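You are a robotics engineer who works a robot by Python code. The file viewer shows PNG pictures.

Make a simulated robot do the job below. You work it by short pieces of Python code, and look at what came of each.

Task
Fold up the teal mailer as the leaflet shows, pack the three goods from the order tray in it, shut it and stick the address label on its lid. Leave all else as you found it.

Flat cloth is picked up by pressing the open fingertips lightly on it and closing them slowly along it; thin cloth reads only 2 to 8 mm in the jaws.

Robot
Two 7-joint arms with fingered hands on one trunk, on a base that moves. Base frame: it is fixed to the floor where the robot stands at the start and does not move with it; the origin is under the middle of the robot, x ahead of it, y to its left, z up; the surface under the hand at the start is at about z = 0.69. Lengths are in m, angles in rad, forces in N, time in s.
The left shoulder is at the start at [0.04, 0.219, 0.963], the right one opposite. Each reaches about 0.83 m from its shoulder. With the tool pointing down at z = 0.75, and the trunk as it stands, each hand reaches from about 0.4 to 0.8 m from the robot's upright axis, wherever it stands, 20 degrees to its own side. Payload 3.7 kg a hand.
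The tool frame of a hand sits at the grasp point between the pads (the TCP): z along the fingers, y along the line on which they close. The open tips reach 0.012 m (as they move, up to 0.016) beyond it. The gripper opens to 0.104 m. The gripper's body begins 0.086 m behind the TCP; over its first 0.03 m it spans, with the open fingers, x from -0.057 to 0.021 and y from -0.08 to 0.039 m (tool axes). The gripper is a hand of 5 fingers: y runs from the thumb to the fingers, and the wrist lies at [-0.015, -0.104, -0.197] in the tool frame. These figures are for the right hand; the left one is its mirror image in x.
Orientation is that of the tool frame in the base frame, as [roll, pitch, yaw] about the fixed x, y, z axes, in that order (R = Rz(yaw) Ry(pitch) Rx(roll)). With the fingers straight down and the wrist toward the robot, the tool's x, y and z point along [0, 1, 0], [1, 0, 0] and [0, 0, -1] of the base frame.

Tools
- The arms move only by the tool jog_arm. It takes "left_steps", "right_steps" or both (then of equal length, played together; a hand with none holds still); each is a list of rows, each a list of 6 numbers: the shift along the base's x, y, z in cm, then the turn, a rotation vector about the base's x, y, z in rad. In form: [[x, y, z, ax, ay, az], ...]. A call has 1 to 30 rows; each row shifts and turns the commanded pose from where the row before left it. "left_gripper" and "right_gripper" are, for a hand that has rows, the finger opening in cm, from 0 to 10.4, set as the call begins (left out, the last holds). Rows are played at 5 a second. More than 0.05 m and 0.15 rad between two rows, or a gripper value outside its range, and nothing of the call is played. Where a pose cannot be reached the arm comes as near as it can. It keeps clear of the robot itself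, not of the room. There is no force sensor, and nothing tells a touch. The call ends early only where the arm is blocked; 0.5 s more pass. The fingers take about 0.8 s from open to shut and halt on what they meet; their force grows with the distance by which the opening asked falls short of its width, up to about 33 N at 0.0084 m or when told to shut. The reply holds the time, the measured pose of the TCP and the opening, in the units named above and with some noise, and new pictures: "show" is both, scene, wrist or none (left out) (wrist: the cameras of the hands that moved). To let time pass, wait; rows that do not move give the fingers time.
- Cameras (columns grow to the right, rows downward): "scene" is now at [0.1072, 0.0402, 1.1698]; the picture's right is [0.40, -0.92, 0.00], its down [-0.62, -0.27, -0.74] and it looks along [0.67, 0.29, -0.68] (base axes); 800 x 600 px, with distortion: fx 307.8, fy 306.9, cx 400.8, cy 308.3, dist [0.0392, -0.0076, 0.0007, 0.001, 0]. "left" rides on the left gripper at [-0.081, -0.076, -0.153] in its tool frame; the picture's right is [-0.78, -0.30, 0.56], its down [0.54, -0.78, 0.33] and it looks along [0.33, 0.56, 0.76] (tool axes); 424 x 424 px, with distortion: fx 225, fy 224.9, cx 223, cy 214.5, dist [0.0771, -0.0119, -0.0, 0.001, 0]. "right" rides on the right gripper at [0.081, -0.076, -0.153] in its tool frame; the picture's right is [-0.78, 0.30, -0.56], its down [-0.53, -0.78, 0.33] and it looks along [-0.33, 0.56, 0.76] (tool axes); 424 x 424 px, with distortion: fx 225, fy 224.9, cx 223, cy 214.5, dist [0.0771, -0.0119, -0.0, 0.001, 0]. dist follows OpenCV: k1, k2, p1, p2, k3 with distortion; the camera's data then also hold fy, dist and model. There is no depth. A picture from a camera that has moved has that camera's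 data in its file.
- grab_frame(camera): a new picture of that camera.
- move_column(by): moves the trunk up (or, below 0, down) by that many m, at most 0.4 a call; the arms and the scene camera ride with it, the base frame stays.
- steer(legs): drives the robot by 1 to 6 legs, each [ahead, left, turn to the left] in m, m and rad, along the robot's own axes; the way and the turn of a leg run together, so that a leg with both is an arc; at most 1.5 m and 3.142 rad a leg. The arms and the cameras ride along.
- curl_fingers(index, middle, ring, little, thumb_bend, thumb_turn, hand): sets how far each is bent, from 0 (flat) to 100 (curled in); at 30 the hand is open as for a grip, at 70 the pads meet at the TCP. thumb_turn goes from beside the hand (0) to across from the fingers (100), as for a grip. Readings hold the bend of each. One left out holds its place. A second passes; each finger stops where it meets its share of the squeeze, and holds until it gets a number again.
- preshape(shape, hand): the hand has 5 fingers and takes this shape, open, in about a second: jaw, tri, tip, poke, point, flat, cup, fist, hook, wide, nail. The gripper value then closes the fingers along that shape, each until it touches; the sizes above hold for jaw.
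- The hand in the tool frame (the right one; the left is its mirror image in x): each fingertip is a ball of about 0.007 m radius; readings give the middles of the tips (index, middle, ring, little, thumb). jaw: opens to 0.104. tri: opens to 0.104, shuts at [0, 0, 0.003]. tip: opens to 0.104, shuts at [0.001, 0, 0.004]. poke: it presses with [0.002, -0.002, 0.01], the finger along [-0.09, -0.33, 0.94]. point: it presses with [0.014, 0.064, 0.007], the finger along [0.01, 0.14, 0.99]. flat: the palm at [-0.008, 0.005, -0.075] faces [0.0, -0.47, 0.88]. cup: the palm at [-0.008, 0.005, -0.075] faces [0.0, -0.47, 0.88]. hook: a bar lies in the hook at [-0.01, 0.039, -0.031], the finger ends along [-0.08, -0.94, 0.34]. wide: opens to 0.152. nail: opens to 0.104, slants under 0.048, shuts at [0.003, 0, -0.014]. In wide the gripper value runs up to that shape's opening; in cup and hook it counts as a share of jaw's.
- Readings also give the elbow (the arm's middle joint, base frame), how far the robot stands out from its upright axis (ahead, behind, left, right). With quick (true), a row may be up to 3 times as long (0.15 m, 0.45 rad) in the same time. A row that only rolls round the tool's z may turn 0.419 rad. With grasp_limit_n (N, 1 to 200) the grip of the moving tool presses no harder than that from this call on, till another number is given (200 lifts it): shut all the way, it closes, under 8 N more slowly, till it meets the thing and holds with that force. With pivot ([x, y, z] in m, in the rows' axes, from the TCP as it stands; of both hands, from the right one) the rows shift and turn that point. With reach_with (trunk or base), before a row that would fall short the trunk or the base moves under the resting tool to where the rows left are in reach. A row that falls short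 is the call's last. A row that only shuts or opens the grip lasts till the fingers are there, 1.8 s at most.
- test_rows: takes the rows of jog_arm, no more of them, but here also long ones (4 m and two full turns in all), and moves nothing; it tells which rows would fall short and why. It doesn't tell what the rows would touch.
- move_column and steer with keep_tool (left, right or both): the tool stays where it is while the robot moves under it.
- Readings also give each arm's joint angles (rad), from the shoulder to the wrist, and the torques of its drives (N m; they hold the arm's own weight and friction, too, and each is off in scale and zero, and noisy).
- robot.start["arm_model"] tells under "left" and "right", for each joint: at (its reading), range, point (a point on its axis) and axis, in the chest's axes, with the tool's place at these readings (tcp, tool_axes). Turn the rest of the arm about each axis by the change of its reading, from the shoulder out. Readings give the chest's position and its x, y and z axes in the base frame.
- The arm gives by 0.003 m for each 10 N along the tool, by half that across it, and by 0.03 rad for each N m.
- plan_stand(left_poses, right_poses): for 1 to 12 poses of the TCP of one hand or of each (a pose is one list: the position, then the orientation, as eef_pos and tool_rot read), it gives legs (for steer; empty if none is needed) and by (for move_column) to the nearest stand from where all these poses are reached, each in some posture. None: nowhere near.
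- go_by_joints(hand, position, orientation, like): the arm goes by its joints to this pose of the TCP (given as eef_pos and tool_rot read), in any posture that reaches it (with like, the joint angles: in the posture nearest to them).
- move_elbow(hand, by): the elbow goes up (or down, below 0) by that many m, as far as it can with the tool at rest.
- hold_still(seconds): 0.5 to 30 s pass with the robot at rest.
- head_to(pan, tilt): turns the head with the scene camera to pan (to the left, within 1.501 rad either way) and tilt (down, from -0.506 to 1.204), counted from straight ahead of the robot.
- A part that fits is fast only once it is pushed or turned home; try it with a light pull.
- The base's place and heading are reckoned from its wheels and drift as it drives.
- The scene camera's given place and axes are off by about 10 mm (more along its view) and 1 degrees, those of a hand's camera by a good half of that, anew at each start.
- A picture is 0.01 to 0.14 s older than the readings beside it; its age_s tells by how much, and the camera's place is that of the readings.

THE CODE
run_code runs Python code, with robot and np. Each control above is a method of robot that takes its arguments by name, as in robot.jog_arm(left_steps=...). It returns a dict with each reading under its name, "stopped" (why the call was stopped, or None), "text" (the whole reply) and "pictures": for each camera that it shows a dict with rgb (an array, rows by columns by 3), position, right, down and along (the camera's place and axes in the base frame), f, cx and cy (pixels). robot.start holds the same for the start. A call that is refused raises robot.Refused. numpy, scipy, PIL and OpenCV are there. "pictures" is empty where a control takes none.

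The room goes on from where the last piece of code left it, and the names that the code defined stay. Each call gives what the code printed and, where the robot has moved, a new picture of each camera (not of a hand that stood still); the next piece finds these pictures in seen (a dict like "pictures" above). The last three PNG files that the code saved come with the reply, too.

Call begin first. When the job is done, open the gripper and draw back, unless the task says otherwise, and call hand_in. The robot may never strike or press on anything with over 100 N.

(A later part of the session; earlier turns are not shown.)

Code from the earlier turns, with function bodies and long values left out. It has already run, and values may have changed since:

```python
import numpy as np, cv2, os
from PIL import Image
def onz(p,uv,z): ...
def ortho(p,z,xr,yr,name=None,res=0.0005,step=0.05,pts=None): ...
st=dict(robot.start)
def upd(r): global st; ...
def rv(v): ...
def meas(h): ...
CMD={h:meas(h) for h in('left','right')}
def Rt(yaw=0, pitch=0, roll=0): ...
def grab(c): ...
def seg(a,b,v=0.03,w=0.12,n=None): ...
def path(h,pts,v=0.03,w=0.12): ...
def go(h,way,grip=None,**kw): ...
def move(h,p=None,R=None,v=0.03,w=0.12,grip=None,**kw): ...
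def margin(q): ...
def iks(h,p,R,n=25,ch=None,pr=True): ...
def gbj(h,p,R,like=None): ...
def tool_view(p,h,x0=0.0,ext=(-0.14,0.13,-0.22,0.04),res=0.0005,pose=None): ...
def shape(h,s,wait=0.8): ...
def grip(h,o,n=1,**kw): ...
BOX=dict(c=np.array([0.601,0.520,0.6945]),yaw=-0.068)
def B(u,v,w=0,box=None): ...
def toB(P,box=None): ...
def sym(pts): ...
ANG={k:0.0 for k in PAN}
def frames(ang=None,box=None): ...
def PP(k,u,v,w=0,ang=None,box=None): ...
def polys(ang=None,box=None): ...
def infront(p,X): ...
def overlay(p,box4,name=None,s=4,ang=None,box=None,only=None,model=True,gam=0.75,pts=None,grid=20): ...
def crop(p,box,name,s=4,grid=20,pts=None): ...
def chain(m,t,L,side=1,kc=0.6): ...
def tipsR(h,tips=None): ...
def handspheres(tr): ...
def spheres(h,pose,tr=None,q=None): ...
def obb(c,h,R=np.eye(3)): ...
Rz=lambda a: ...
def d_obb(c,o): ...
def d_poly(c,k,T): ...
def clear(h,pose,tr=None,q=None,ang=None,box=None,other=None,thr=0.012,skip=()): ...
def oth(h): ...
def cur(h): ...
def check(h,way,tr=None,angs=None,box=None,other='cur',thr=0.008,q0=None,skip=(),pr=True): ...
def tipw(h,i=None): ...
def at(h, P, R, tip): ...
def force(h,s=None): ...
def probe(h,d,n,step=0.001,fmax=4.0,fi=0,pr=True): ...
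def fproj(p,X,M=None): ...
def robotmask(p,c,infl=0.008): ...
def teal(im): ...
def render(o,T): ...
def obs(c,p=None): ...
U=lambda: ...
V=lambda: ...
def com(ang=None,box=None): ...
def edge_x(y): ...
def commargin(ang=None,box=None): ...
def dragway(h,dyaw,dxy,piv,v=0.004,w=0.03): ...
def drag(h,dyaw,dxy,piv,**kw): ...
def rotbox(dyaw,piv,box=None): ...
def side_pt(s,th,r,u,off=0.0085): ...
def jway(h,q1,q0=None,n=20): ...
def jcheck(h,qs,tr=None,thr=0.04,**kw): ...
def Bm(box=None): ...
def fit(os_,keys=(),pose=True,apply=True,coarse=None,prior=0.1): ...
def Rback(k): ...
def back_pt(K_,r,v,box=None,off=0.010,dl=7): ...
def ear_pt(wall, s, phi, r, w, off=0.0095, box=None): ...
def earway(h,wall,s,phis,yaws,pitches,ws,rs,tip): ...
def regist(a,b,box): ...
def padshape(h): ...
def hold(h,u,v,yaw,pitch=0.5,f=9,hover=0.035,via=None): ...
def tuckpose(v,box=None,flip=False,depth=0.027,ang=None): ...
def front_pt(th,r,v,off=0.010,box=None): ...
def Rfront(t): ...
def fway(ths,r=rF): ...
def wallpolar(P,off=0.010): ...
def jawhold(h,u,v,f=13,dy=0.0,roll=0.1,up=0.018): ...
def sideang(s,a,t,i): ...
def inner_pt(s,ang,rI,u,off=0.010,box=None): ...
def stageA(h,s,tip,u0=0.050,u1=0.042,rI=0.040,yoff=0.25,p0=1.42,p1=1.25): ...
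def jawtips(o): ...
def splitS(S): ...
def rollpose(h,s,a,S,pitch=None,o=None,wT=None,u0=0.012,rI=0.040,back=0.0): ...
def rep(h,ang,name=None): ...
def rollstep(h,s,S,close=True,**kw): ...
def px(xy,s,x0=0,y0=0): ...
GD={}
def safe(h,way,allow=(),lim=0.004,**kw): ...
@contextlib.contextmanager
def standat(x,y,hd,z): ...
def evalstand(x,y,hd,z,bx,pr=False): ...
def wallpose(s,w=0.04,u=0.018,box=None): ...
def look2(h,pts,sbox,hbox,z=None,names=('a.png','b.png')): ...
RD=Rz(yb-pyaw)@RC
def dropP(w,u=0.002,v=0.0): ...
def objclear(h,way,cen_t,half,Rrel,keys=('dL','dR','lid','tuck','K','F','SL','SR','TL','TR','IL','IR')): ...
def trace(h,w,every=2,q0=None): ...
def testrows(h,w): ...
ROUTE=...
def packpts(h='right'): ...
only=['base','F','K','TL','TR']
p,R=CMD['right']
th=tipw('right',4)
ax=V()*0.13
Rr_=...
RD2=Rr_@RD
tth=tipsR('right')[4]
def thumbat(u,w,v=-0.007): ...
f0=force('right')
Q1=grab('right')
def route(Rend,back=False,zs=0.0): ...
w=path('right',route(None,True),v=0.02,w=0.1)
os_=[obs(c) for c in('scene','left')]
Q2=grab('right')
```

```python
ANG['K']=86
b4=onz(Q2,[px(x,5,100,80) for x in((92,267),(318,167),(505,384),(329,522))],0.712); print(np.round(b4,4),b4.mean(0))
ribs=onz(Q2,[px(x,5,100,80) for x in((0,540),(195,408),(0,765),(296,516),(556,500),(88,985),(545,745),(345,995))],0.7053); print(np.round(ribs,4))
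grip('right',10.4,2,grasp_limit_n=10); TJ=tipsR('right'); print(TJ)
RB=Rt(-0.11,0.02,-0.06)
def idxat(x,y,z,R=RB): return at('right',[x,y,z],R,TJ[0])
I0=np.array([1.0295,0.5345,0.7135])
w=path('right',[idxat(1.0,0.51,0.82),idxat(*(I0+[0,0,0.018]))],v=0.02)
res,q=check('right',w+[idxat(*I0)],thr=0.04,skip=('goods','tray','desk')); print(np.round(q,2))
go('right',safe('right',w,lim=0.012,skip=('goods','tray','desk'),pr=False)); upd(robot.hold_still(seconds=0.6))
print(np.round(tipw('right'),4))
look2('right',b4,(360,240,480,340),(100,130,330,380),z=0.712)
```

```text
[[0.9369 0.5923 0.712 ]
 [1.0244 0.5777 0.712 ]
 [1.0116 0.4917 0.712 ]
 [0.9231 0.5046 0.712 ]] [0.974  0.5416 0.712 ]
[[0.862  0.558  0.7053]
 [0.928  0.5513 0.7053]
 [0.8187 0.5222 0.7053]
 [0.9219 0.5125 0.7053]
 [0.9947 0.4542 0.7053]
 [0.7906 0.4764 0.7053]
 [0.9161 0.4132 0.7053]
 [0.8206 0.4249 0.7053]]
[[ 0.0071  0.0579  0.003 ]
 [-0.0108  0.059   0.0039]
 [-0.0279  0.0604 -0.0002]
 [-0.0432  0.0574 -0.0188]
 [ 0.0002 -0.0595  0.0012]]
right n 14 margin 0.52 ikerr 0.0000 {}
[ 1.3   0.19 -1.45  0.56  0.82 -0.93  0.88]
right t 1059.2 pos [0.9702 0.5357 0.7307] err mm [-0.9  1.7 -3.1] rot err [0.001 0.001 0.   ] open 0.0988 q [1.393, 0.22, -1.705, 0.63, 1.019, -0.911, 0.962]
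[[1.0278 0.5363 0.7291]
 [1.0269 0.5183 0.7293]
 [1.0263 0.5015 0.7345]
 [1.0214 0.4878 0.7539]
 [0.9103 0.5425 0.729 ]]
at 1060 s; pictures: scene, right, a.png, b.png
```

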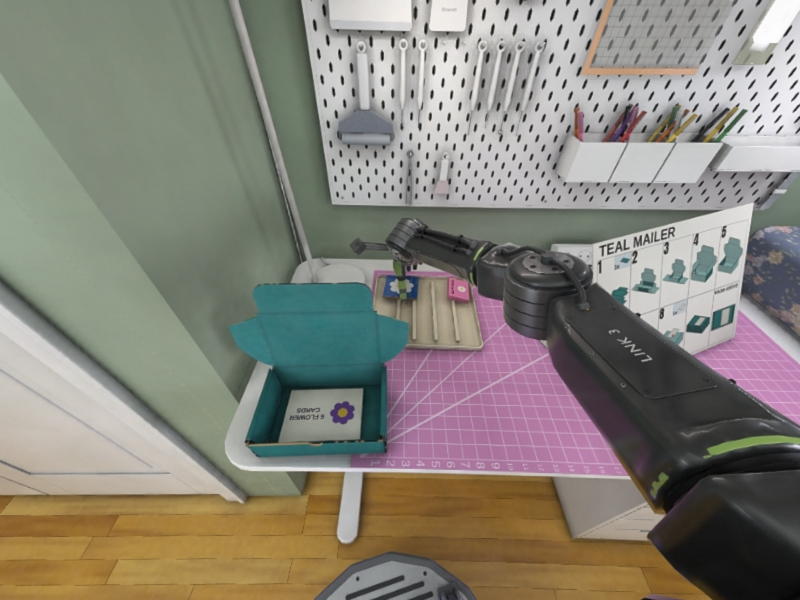

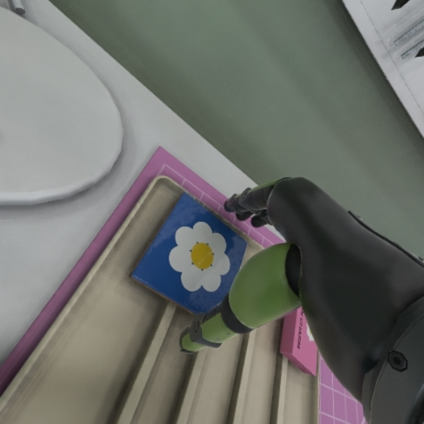

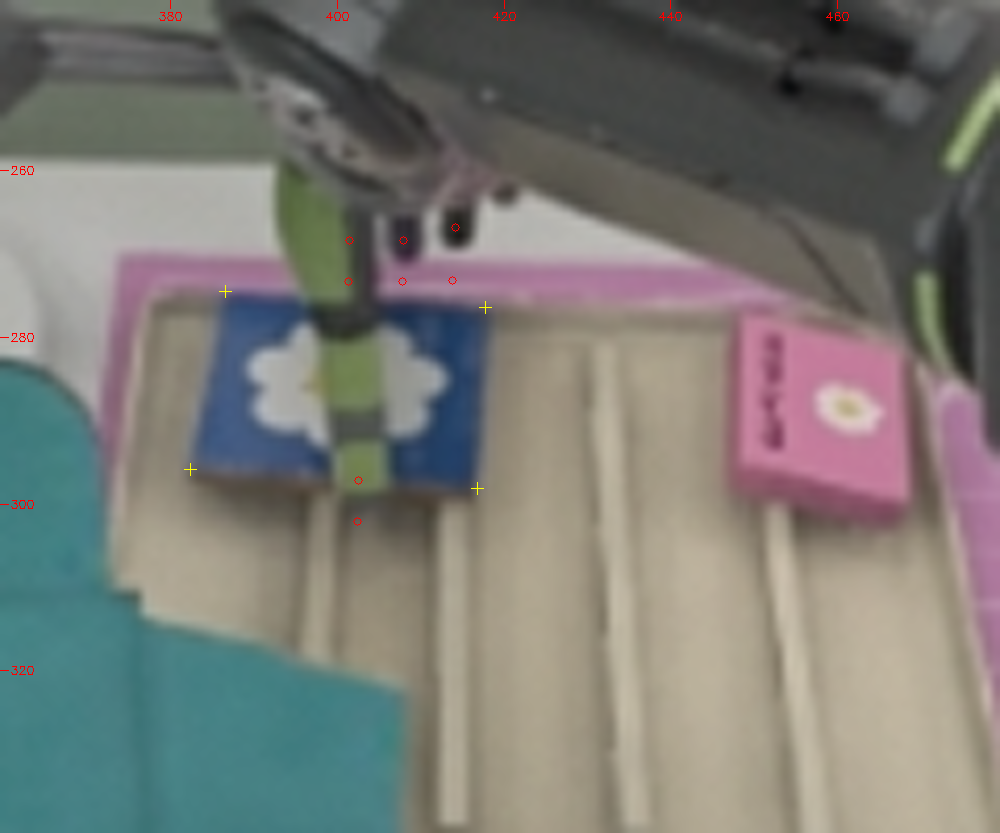

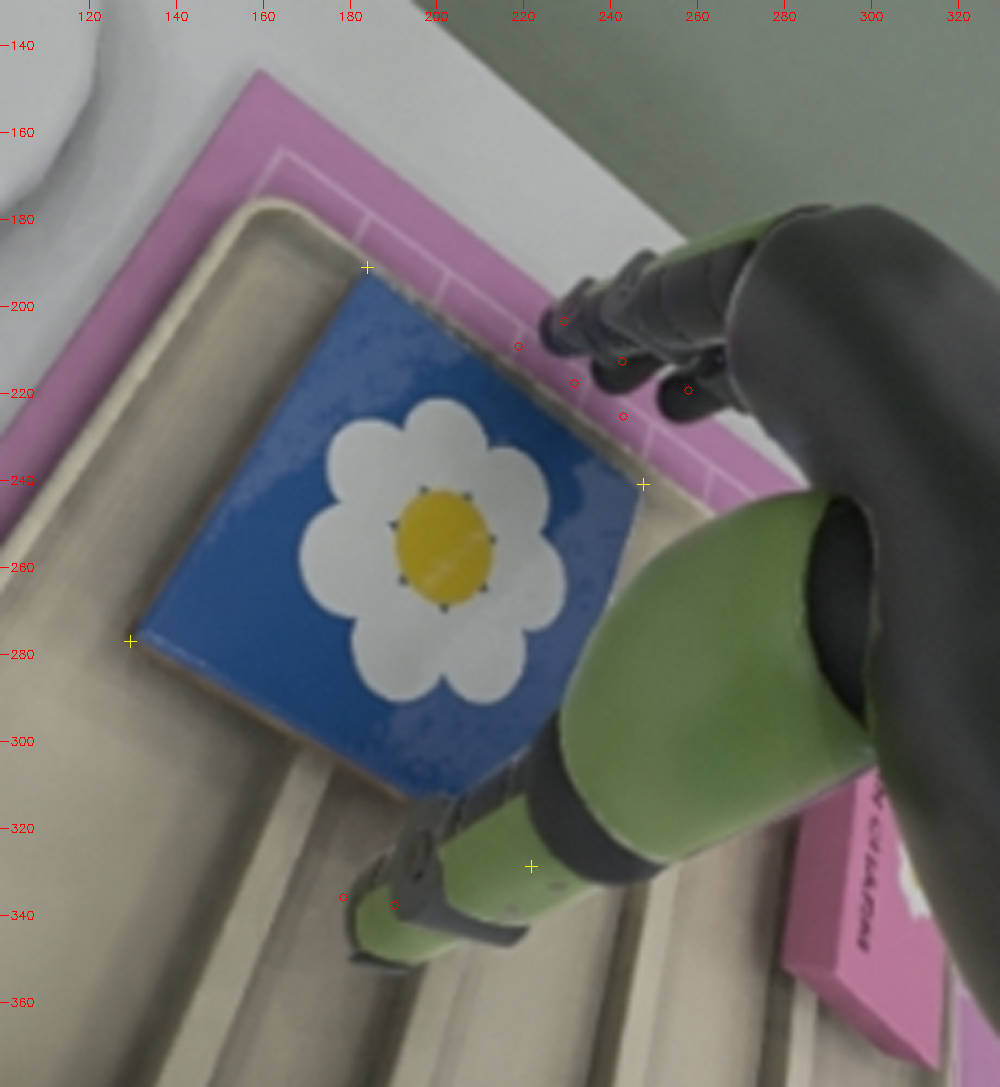

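```python
RB1=Rt(-0.08,-0.04,-0.06)
def setidx(x,y,z,R,v=0.003):
    go('right',seg(CMD['right'],idxat(x,y,z,R),v=v,w=0.03),pr=False); t=tipw('right'); print(np.round(t[[0,1,4]],4).tolist(),np.round(force('right'),1)); return t
setidx(1.031,0.5455,0.728,RB1); setidx(1.031,0.5455,0.715,RB1)
setidx(1.021,0.546,0.7135,RB1,0.002); setidx(1.014,0.5465,0.712,RB1,0.002); setidx(1.006,0.547,0.7125,RB1,0.002)
Q3=grab('right'); overlay(Q3,(100,130,330,380),'a.png',4.3,model=False,pts=b4)
overlay(grab('scene'),(360,240,480,340),'b.png',8,model=False,pts=b4)
```

```text
[[1.0315, 0.5477, 0.7257], [1.0313, 0.5297, 0.7259], [0.9142, 0.55, 0.7334]] [-10.1  -2.3  32.9]
[[1.0307, 0.5463, 0.7144], [1.0304, 0.5284, 0.7146], [0.9133, 0.5488, 0.7218]] [-11.4  -2.4  33.7]
[[1.0189, 0.5473, 0.7124], [1.0238, 0.5295, 0.7141], [0.9049, 0.5506, 0.7201]] [-11.9  -2.4  30.5]
[[1.0153, 0.5478, 0.7138], [1.0161, 0.5311, 0.7132], [0.8989, 0.5516, 0.7195]] [-13.7  -3.   28.8]
[[1.0084, 0.5475, 0.7145], [1.0065, 0.5308, 0.7134], [0.8902, 0.5514, 0.7198]] [-12.3  -2.5  29.2]
at 1068 s; pictures: scene, right, a.png, b.png
```

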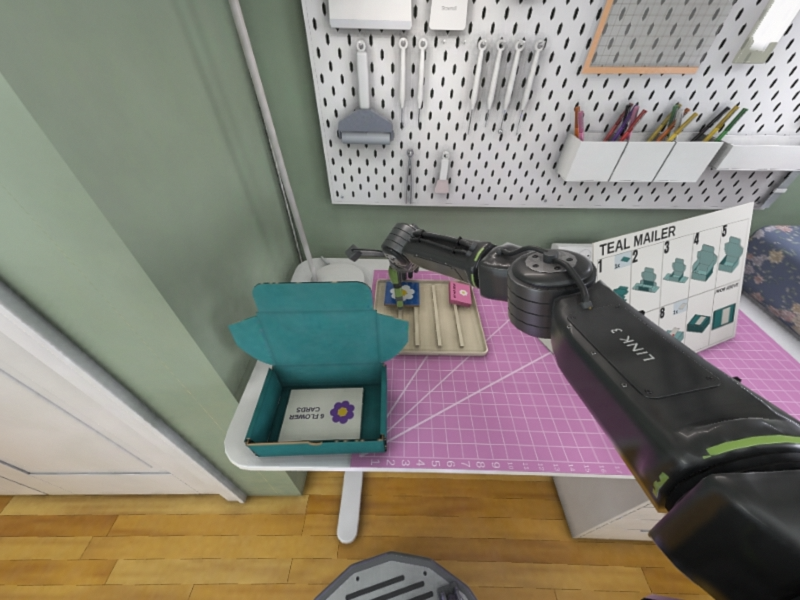

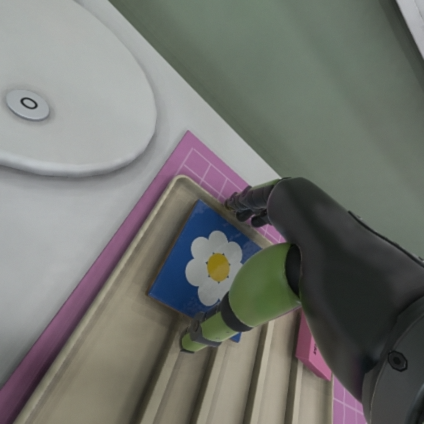

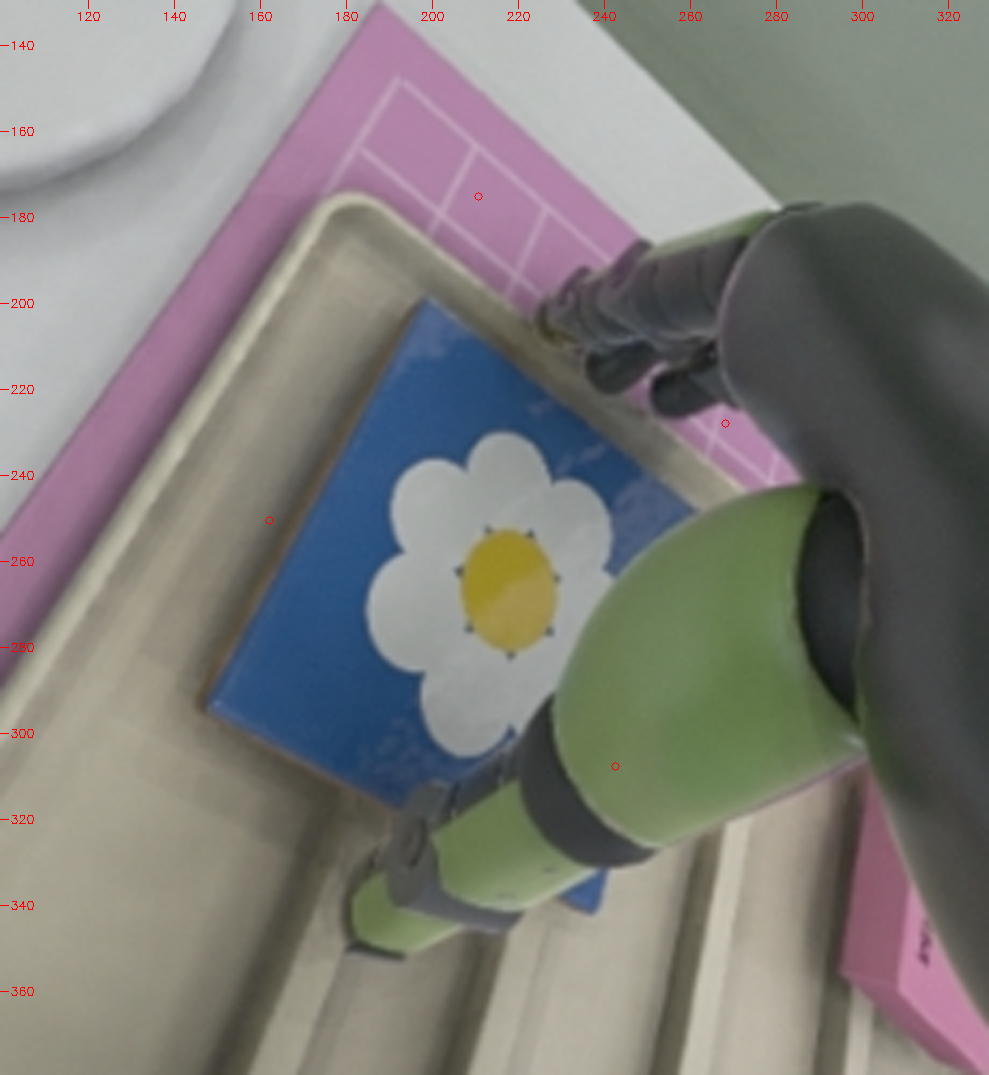

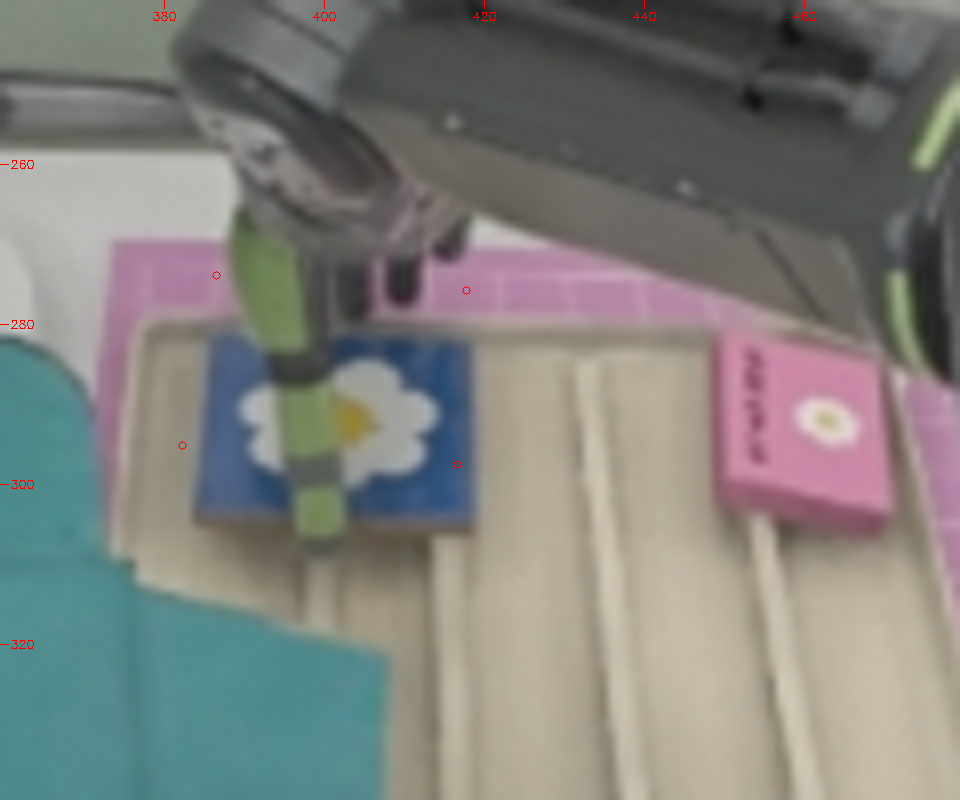

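```python
move('right',CMD['right'][0]+[0,0,0.02],v=0.005,pr=False)
move('right',CMD['right'][0]+[-0.07,-0.03,0.06],v=0.015,pr=False); upd(robot.hold_still(seconds=0.6))
Q4=grab('right'); S4=grab('scene')
a=ortho(Q2,0.7055,(0.73,1.06),(0.32,0.64),None,res=0.0005); b=ortho(Q4,0.7055,(0.73,1.06),(0.32,0.64),None,res=0.0005)
Image.fromarray(np.hstack([a,b])).save('a.png')
ortho(Q4,0.712,(0.87,1.04),(0.45,0.63),'b.png',res=0.0002,step=0.02)
```

```text
at 1071 s; pictures: scene, right, a.png, b.png
```

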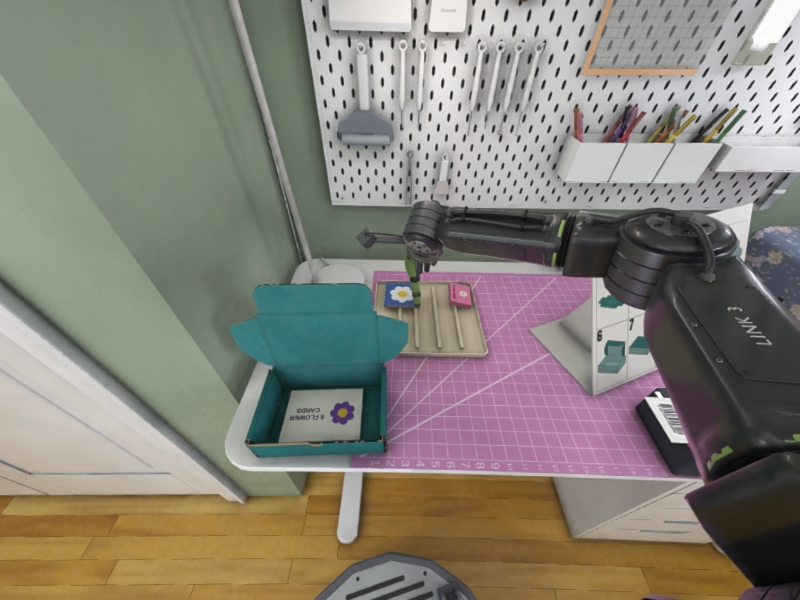

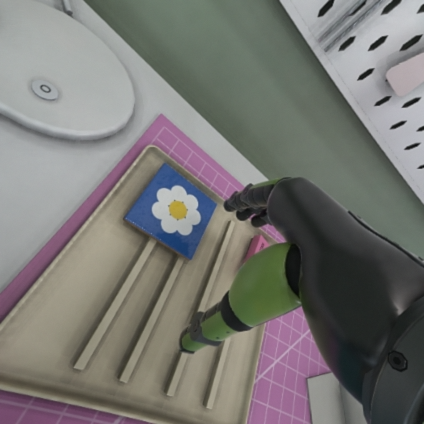

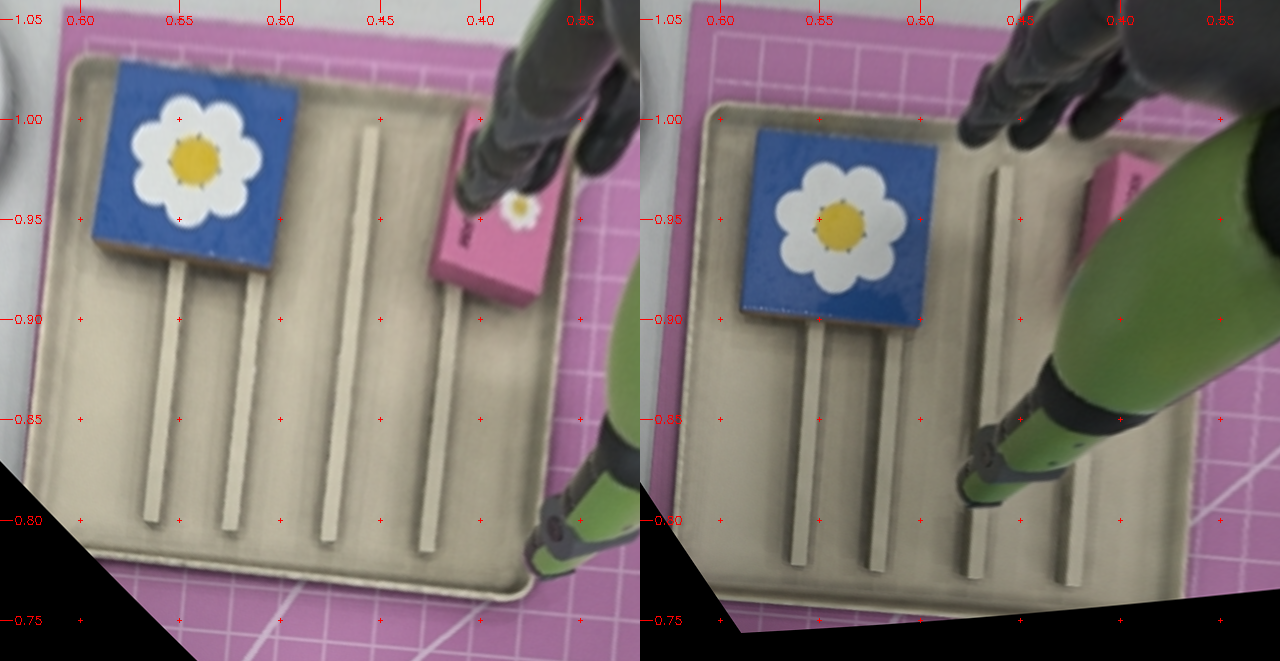

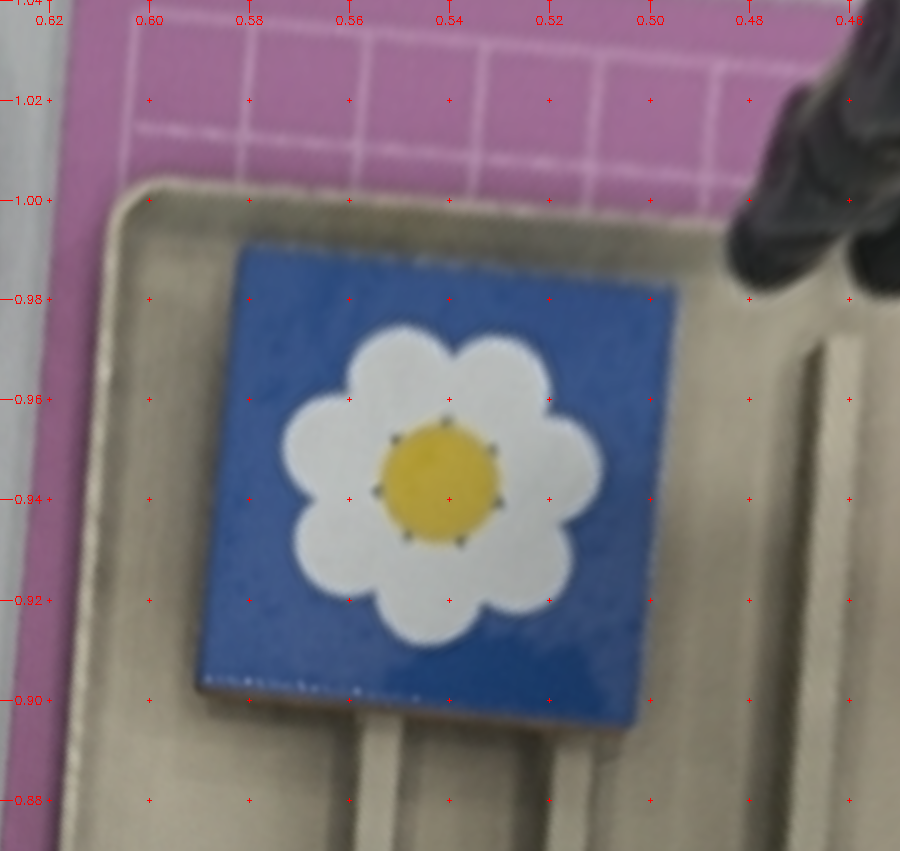

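```python
def settle(h,P,R,n=2,tol=0.001):
    move(h,P,R,v=0.004,pr=False)
    for k in range(n):
        e=np.array(P)-meas(h)[0]
        if np.abs(e).max()<tol: break
        move(h,CMD[h][0]+np.clip(e,-0.003,0.003),pr=False)
grip('right',9.75,2,grasp_limit_n=12); print(tipsR('right'))
RB=Rt(-0.094,0.02,-0.03); PB=np.array([0.9425,0.5345,0.7112])
go('right',safe('right',path('right',[(PB+[0,0,0.02],RB)],v=0.015),skip=('goods','tray','desk'),lim=0.012))
settle('right',PB+[0,0,0.013],RB); print(np.round(tipw('right'),4))
off=CMD['right'][0]-meas('right')[0]
move('right',PB+off,v=0.003); print(np.round(tipw('right'),4),force('right'))
grip('right',7.0,5,grasp_limit_n=12); print(st['right_opening'],np.round(tipw('right'),4),st['right_bend'])
pk0=grab('right'); m0_=meas('right')
move('right',CMD['right'][0]+[0,0,0.025],v=0.004); upd(robot.hold_still(seconds=1.0)); print(st['right_opening'])
pk1=grab('right')
a=overlay(pk0,(90,140,330,380),None,2.5,model=False); b=overlay(pk1,(90,140,330,380),None,2.5,model=False); Image.fromarray(np.hstack([a,b])).save('a.png')
```

```text
[[ 0.0057  0.0546  0.0038]
 [-0.0107  0.0572  0.0035]
 [-0.0274  0.0554  0.    ]
 [-0.0432  0.0547 -0.0172]
 [-0.0004 -0.0559  0.0025]]
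right n 7 margin 0.76 ikerr 0.0000 {}
right t 1073.9 pos [0.9424 0.534  0.7289] err mm [-0.1 -0.5 -2.3] rot err [0.001 0.004 0.001] open 0.0962 q [1.407, 0.36, -1.733, 0.925, 0.949, -0.948, 1.126]
[[0.9998 0.5344 0.7224]
 [0.9977 0.5175 0.7231]
 [0.9956 0.5015 0.7267]
 [0.9932 0.4864 0.7444]
 [0.8873 0.5386 0.7216]]
right t 1077.2 pos [0.9427 0.5348 0.7132] err mm [-0.5  1.4 -0.4] rot err [-0.    -0.005  0.002] open 0.096 q [1.398, 0.339, -1.778, 0.888, 0.96, -0.904, 1.147]
[[0.9996 0.5353 0.711 ]
 [0.9974 0.5184 0.7117]
 [0.9953 0.5024 0.7154]
 [0.9928 0.4873 0.733 ]
 [0.8871 0.5395 0.7093]] [-8.8282 -2.172  28.0021]
0.0856 [[0.9925 0.5356 0.711 ]
 [0.9921 0.5191 0.7109]
 [0.988  0.5017 0.7151]
 [0.9837 0.4881 0.7302]
 [0.8929 0.5394 0.7104]] [37.0, 37.0, 38.0, 42.0, 37.0, 98.0]
right t 1080.6 pos [0.9435 0.5352 0.7372] err mm [ 0.3  1.8 -1.4] rot err [0.001 0.002 0.001] open 0.0856 q [1.435, 0.36, -1.756, 0.93, 0.977, -0.953, 1.124]
0.0856
at 1082 s; pictures: scene, right, a.png
```

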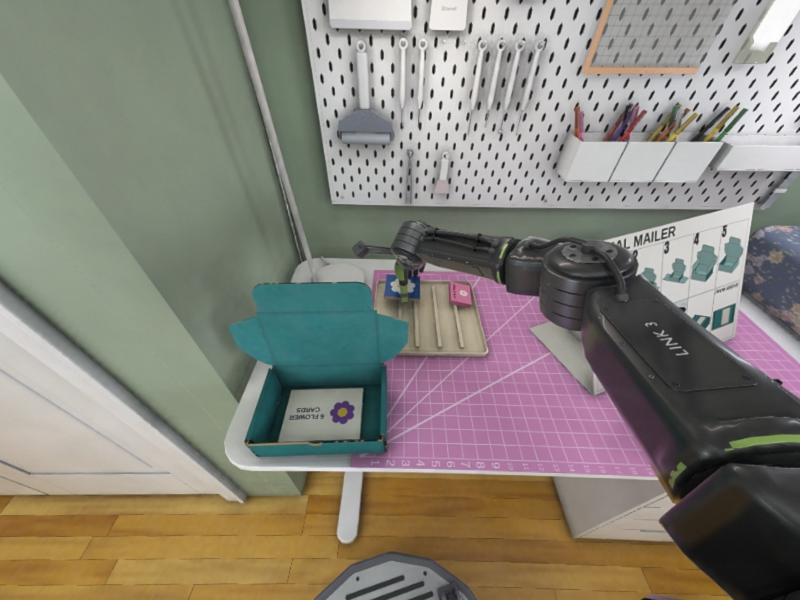

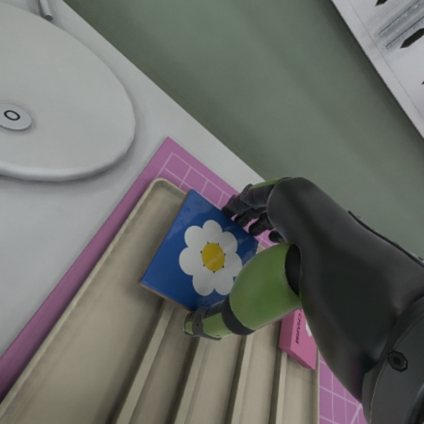

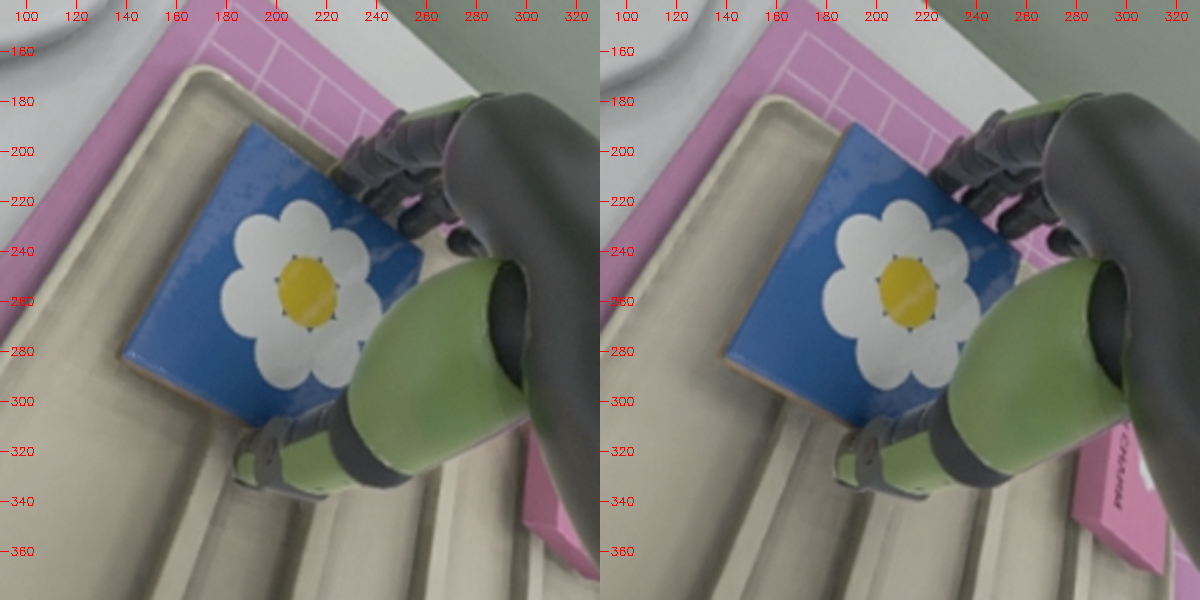

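```python
Pc=CMD['right'][0]-[0.002,0,0.025]
move('right',Pc+[0,0,0.004],v=0.004,pr=False); move('right',Pc+[0,0,0.0003],v=0.002,pr=False)
grip('right',9.5,3); move('right',Pc+[0,0,-0.0035],v=0.002); print(np.round(tipw('right'),4),force('right'))
grip('right',7.0,5,grasp_limit_n=13); print(st['right_opening'],np.round(tipw('right'),4),st['right_bend'])
pk0=grab('right'); m0_=meas('right')
move('right',CMD['right'][0]+[0,0,0.03],v=0.004); upd(robot.hold_still(seconds=1.0)); print(st['right_opening'])
pk1=grab('right')
a=overlay(pk0,(90,140,330,380),None,2.5,model=False); b=overlay(pk1,(90,140,330,380),None,2.5,model=False); Image.fromarray(np.hstack([a,b])).save('a.png')
pk=onz(os_[0]['p'],[px(x,3.6,210,260) for x in((291,465),(552,459))],0.703); print('pack back corners',np.round(toB(pk)*1000,1))
```

```text
right t 1086.0 pos [0.9411 0.5359 0.7086] err mm [-0.1  2.5 -1.5] rot err [0.    0.    0.001] open 0.0942 q [1.381, 0.342, -1.758, 0.892, 0.941, -0.911, 1.145]
[[0.9967 0.537  0.7055]
 [0.9932 0.5195 0.7066]
 [0.9932 0.5028 0.7099]
 [0.9932 0.489  0.7292]
 [0.8865 0.5409 0.7051]] [-9.7129 -2.7971 31.4688]
0.0881 [[0.9912 0.5378 0.7057]
 [0.9905 0.5205 0.7051]
 [0.9885 0.504  0.7095]
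 [0.9845 0.4891 0.7246]
 [0.8907 0.5405 0.7035]] [37.0, 37.0, 38.0, 42.0, 35.0, 98.0]
right t 1089.3 pos [0.9421 0.5348 0.7381] err mm [ 0.9  1.4 -2. ] rot err [-0.001  0.002 -0.   ] open 0.0865 q [1.433, 0.367, -1.756, 0.944, 0.97, -0.955, 1.134]
0.0875
pack back corners [[-54.9 -76.7   8. ]
 [-53.5  64.6   8. ]]
at 1090 s; pictures: scene, a.png
```

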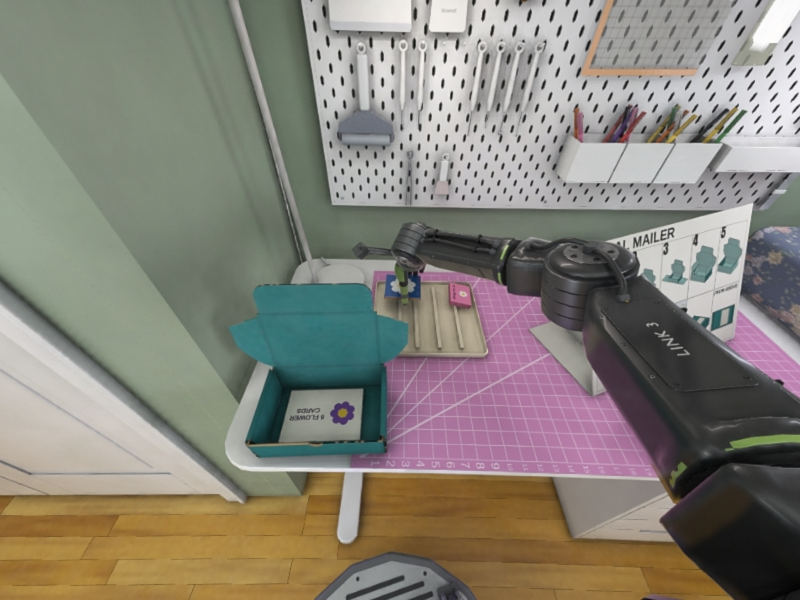

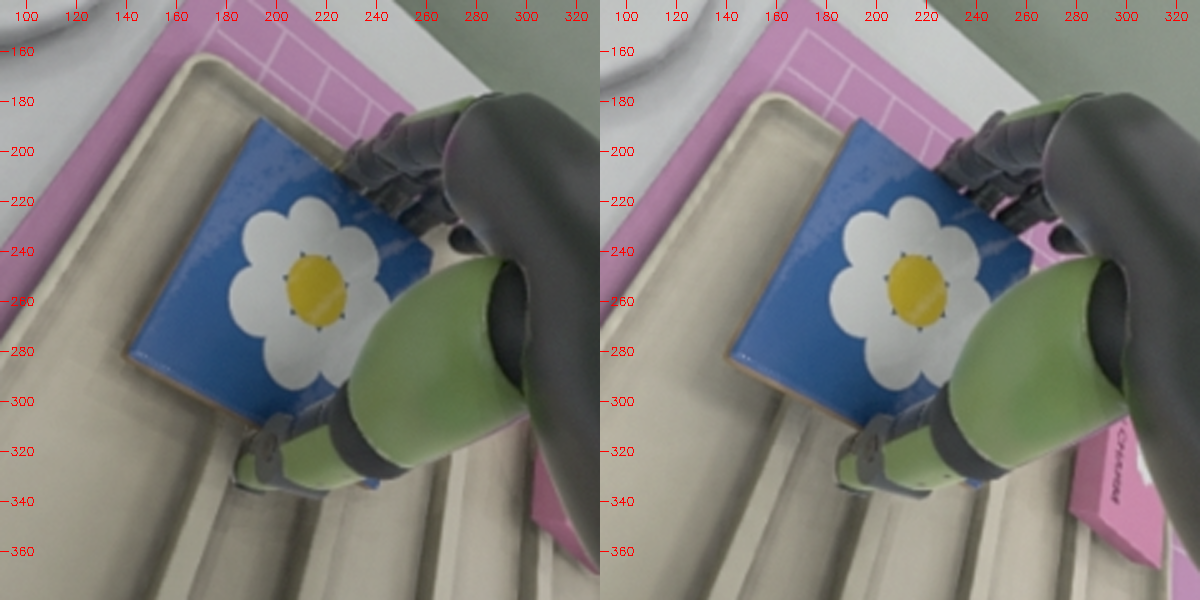

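```python
c4=onz(pk0,[(141.5,280.5),(193,186),(262,240),(240,334.5)],0.712); cen=c4.mean(0); e1=(c4[1]-c4[0]+c4[2]-c4[3])/2
pyaw=np.arctan2(e1[1],e1[0]); Tl=m0_[1].T@(cen-m0_[0]); Rrel=m0_[1].T@Rz(pyaw); print(cen,np.linalg.norm(e1),pyaw,Tl)
RD=Rz(BOX['yaw']-np.pi-pyaw)@CMD['right'][1]
def objat(u,v,wtop,R=None): R=RD if R is None else R; return (B(u,v,wtop)-R@Tl,R)
R0_=CMD['right'][1]
w=path('right',[(CMD['right'][0]+[-0.02,-0.01,0.04],R0_)]+[(p,Rz(a)@R0_) for p,a in ROUTE]+[objat(0.008,-0.036,0.10),objat(-0.002,-0.036,0.075)],v=0.016,w=0.08)
print(objclear('right',w,Tl+[0,0,0.004],np.array([0.044,0.044,0.004]),Rrel))
res,q=check('right',w+[objat(-0.002,-0.036,0.024)],thr=0.015,skip=('goods','tray','desk')); print(np.round(q,2))
go('right',safe('right',w,lim=0.004,skip=('goods','tray','desk'),pr=False))
f0=force('right')
for w_ in(0.05,0.032,0.026):
    go('right',seg(CMD['right'],objat(-0.002,-0.036,w_),v=0.005),pr=False); print(w_,np.round(force('right')-f0,1),np.round(toB(tipw('right'))[[0,1,4]]*1000,1).tolist(),st['right_opening'])
overlay(grab('right'),(0,40,400,424),'a.png',2.5,only=only)
```

```text
[0.9418 0.5406 0.712 ] 0.08693618692090924 -0.106865873282361 [ 0.0047  0.0001 -0.0037]
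{'F': (29, 46), 'TR': (20, 46), 'IR': (20, 46), 'lid': (25, 46), 'K': (25, 46), 'SR': (27, 46)}
right n 48 margin 0.03 ikerr 0.0000 {'mid~K': (-2, 47), 'mid~lid': (0, 47), 'midT~K': (1, 47), 'midT~lid': (5, 46), 'ring~K': (5, 47), 'ringT~K': (5, 47), 'idx~K': (5, 47), 'idxT~K': (6, 47), 'thbT~base': (6, 47), 'ring~lid': (7, 47), 'idx~lid': (8, 47), 'midT~base': (9, 47), 'ringT~lid': (9, 46), 'idxT~base': (9, 47), 'idxT~lid': (10, 46), 'thbT~F': (11, 47), 'litT~K': (11, 47), 'ringT~base': (14, 47), 'lit~K': (15, 47)}
[ 1.42  0.   -1.91  1.73  0.77 -1.59  2.06]
Traceback (most recent call last):
  File "code155", line 9, in <module>
    go('right',safe('right',w,lim=0.004,skip=('goods','tray','desk'),pr=False))
               ~~~~^^^^^^^^^^^^^^^^^^^^^^^^^^^^^^^^^^^^^^^^^^^^^^^^^^^^^^^^^^^
  File "code132", line 23, in safe
    if bad: raise Short('collision predicted %s'%bad)
            ^^^^^^^^^^^^^^^^^^^^^^^^^^^^^^^^^^^^^^^^^
Short: collision predicted {'mid~lid': 2}
at 1090 s; pictures: none, as the robot has not moved
```

```python
w=path('right',[(CMD['right'][0]+[-0.02,-0.01,0.04],R0_)]+[(p,Rz(a)@R0_) for p,a in ROUTE]+[objat(0.010,-0.036,0.10),objat(0.003,-0.036,0.075)],v=0.016,w=0.08)
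go('right',safe('right',w,lim=0.004,skip=('goods','tray','desk')))
f0=force('right')
for w_ in(0.05,0.032,0.026):
    go('right',seg(CMD['right'],objat(0.002,-0.036,w_),v=0.005),pr=False); print(w_,np.round(force('right')-f0,1),np.round(toB(tipw('right'))[[0,1,4]]*1000,1).tolist(),st['right_opening'])
overlay(grab('right'),(0,40,400,424),'a.png',2.5,only=only)
```

```text
right n 47 margin 0.03 ikerr 0.0000 {'mid~lid': (7, 46)}
right t 1101.9 pos [0.6238 0.7392 0.7649] err mm [ 0.   2.7 -1.5] rot err [-0.004  0.002 -0.   ] open 0.0888 q [1.428, 0.035, -1.749, 1.798, 0.794, -1.731, 1.977]
0.05 [ 1.5  0.5 -1.9] [[-49.1, -39.8, 40.3], [-49.9, -22.9, 40.8], [50.6, -31.8, 38.7]] 0.0882
0.032 [ 0.8 -0.1 -0.3] [[-47.8, -38.6, 22.6], [-48.6, -21.7, 23.1], [51.9, -30.5, 21.0]] 0.0882
0.026 [ 0.7 -0.1 -1.2] [[-48.5, -39.0, 16.1], [-49.3, -22.1, 16.6], [51.2, -31.0, 14.5]] 0.0881
at 1106 s; pictures: scene, right, a.png
```

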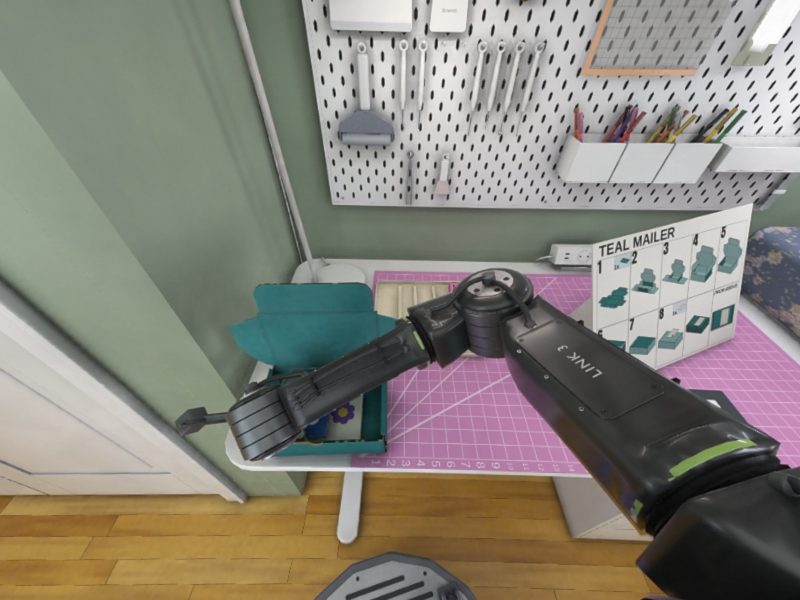

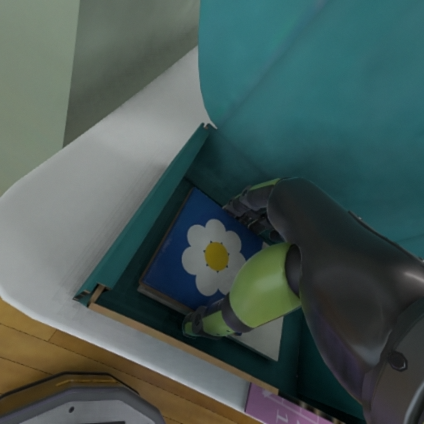

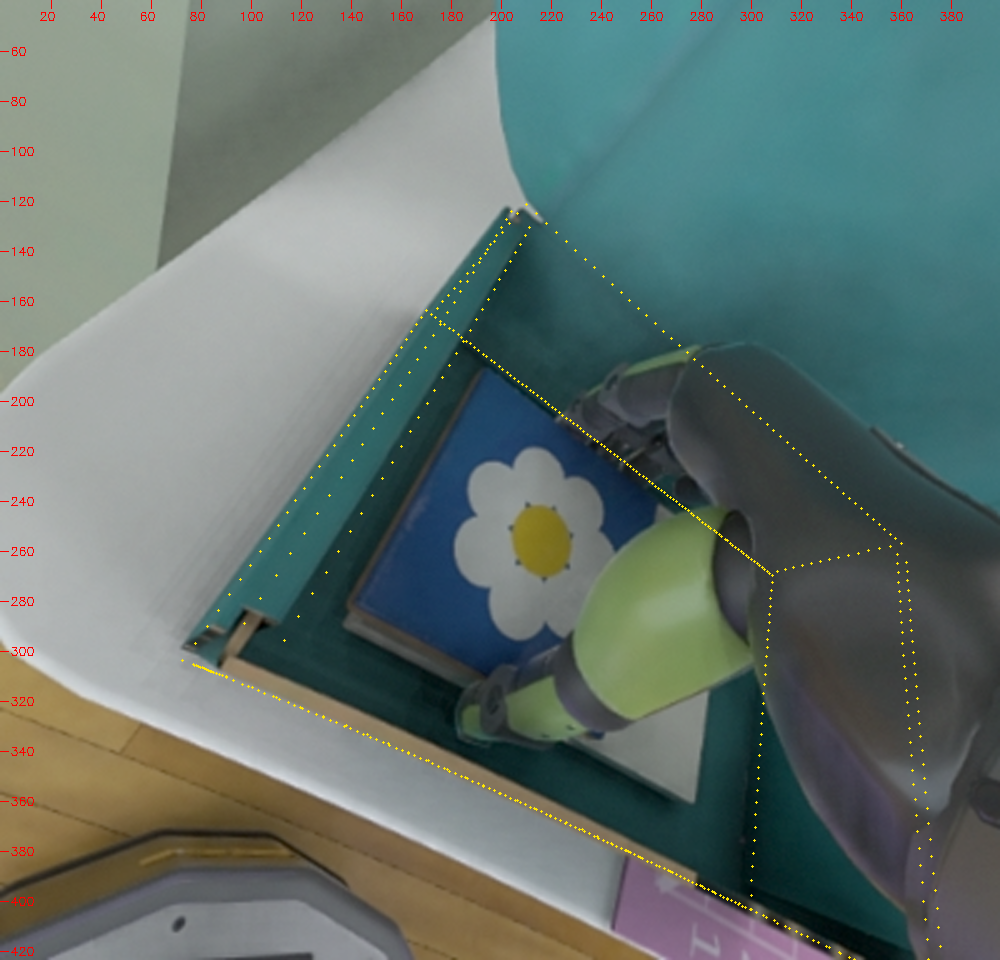

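```python
move('right',CMD['right'][0]+[0,0,-0.0015],pr=False)
grip('right',7.0,4,grasp_limit_n=1); upd(robot.hold_still(seconds=0.6)); print(st['right_opening'])
grip('right',9.7,3); upd(robot.hold_still(seconds=0.5)); print(st['right_opening'],np.round(toB(tipw('right'))[[0,1,4]]*1000,1).tolist())
a=overlay(grab('right'),(70,100,350,380),None,2.1,model=False)
move('right',CMD['right'][0]+U()*0.002+[0,0,0.025],v=0.005,pr=False); upd(robot.hold_still(seconds=0.5))
b=overlay(grab('right'),(70,100,350,380),None,2.1,model=False); Image.fromarray(np.hstack([a,b])).save('a.png')
```

```text
0.0874
0.096 [[-55.0, -41.7, 17.4], [-53.9, -23.0, 17.8], [57.8, -32.2, 16.2]]
at 1112 s; pictures: scene, right, a.png
```

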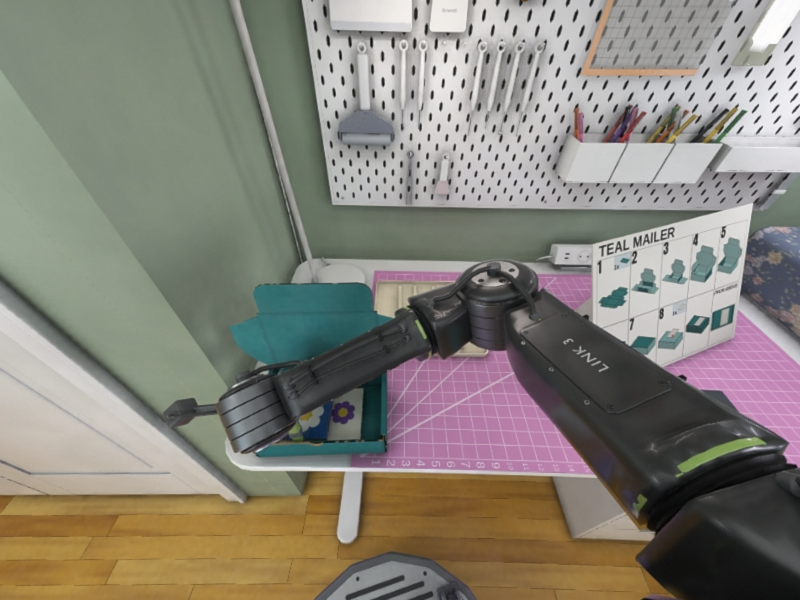

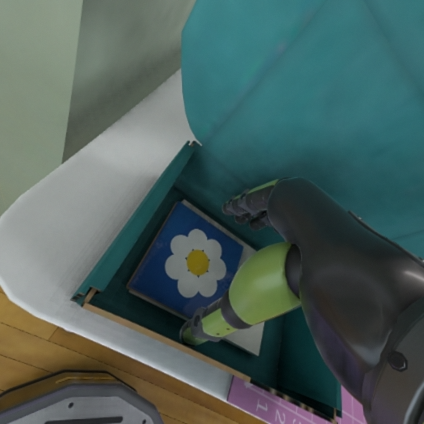

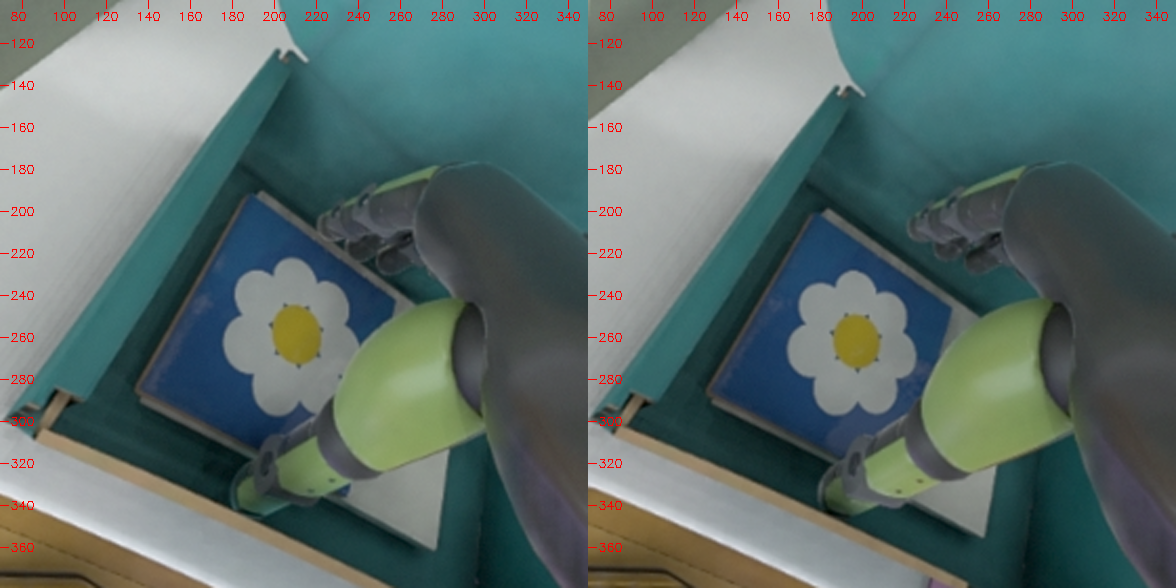

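```python
grip('right',6,2,grasp_limit_n=10)
move('right',B(0.012,-0.02,0.10),Rt(BOX['yaw']-np.pi),v=0.012,pr=False)
w=path('right',route(None,True)+[(np.array([0.84,0.345,0.79]),Rt(0.1))],v=0.02,w=0.1)
go('right',safe('right',w,lim=0.008,skip=('goods',))); grip('right',9.4,2)
upd(robot.hold_still(seconds=0.6)); Q5=grab('right'); 
move('right',np.array([0.86,0.36,0.86]),Rt(0.3),v=0.02,pr=False); upd(robot.hold_still(seconds=0.6)); Q6=grab('right'); S5=grab('scene')
overlay(Q5,(130,130,270,270),'a.png',7,model=False); overlay(Q6,(110,150,250,290),'b.png',7,model=False); overlay(S5,(420,255,500,335),'c.png',10,model=False)
```

```text
right n 32 margin 0.05 ikerr 0.0000 {}
right t 1123.2 pos [0.8409 0.3469 0.7886] err mm [ 0.9  1.9 -1.4] rot err [ 0.002 -0.     0.005] open 0.0601 q [1.538, 1.112, -1.747, 1.637, 1.077, -0.866, 0.822]
at 1127 s; pictures: scene, right, a.png, b.png, c.png
```

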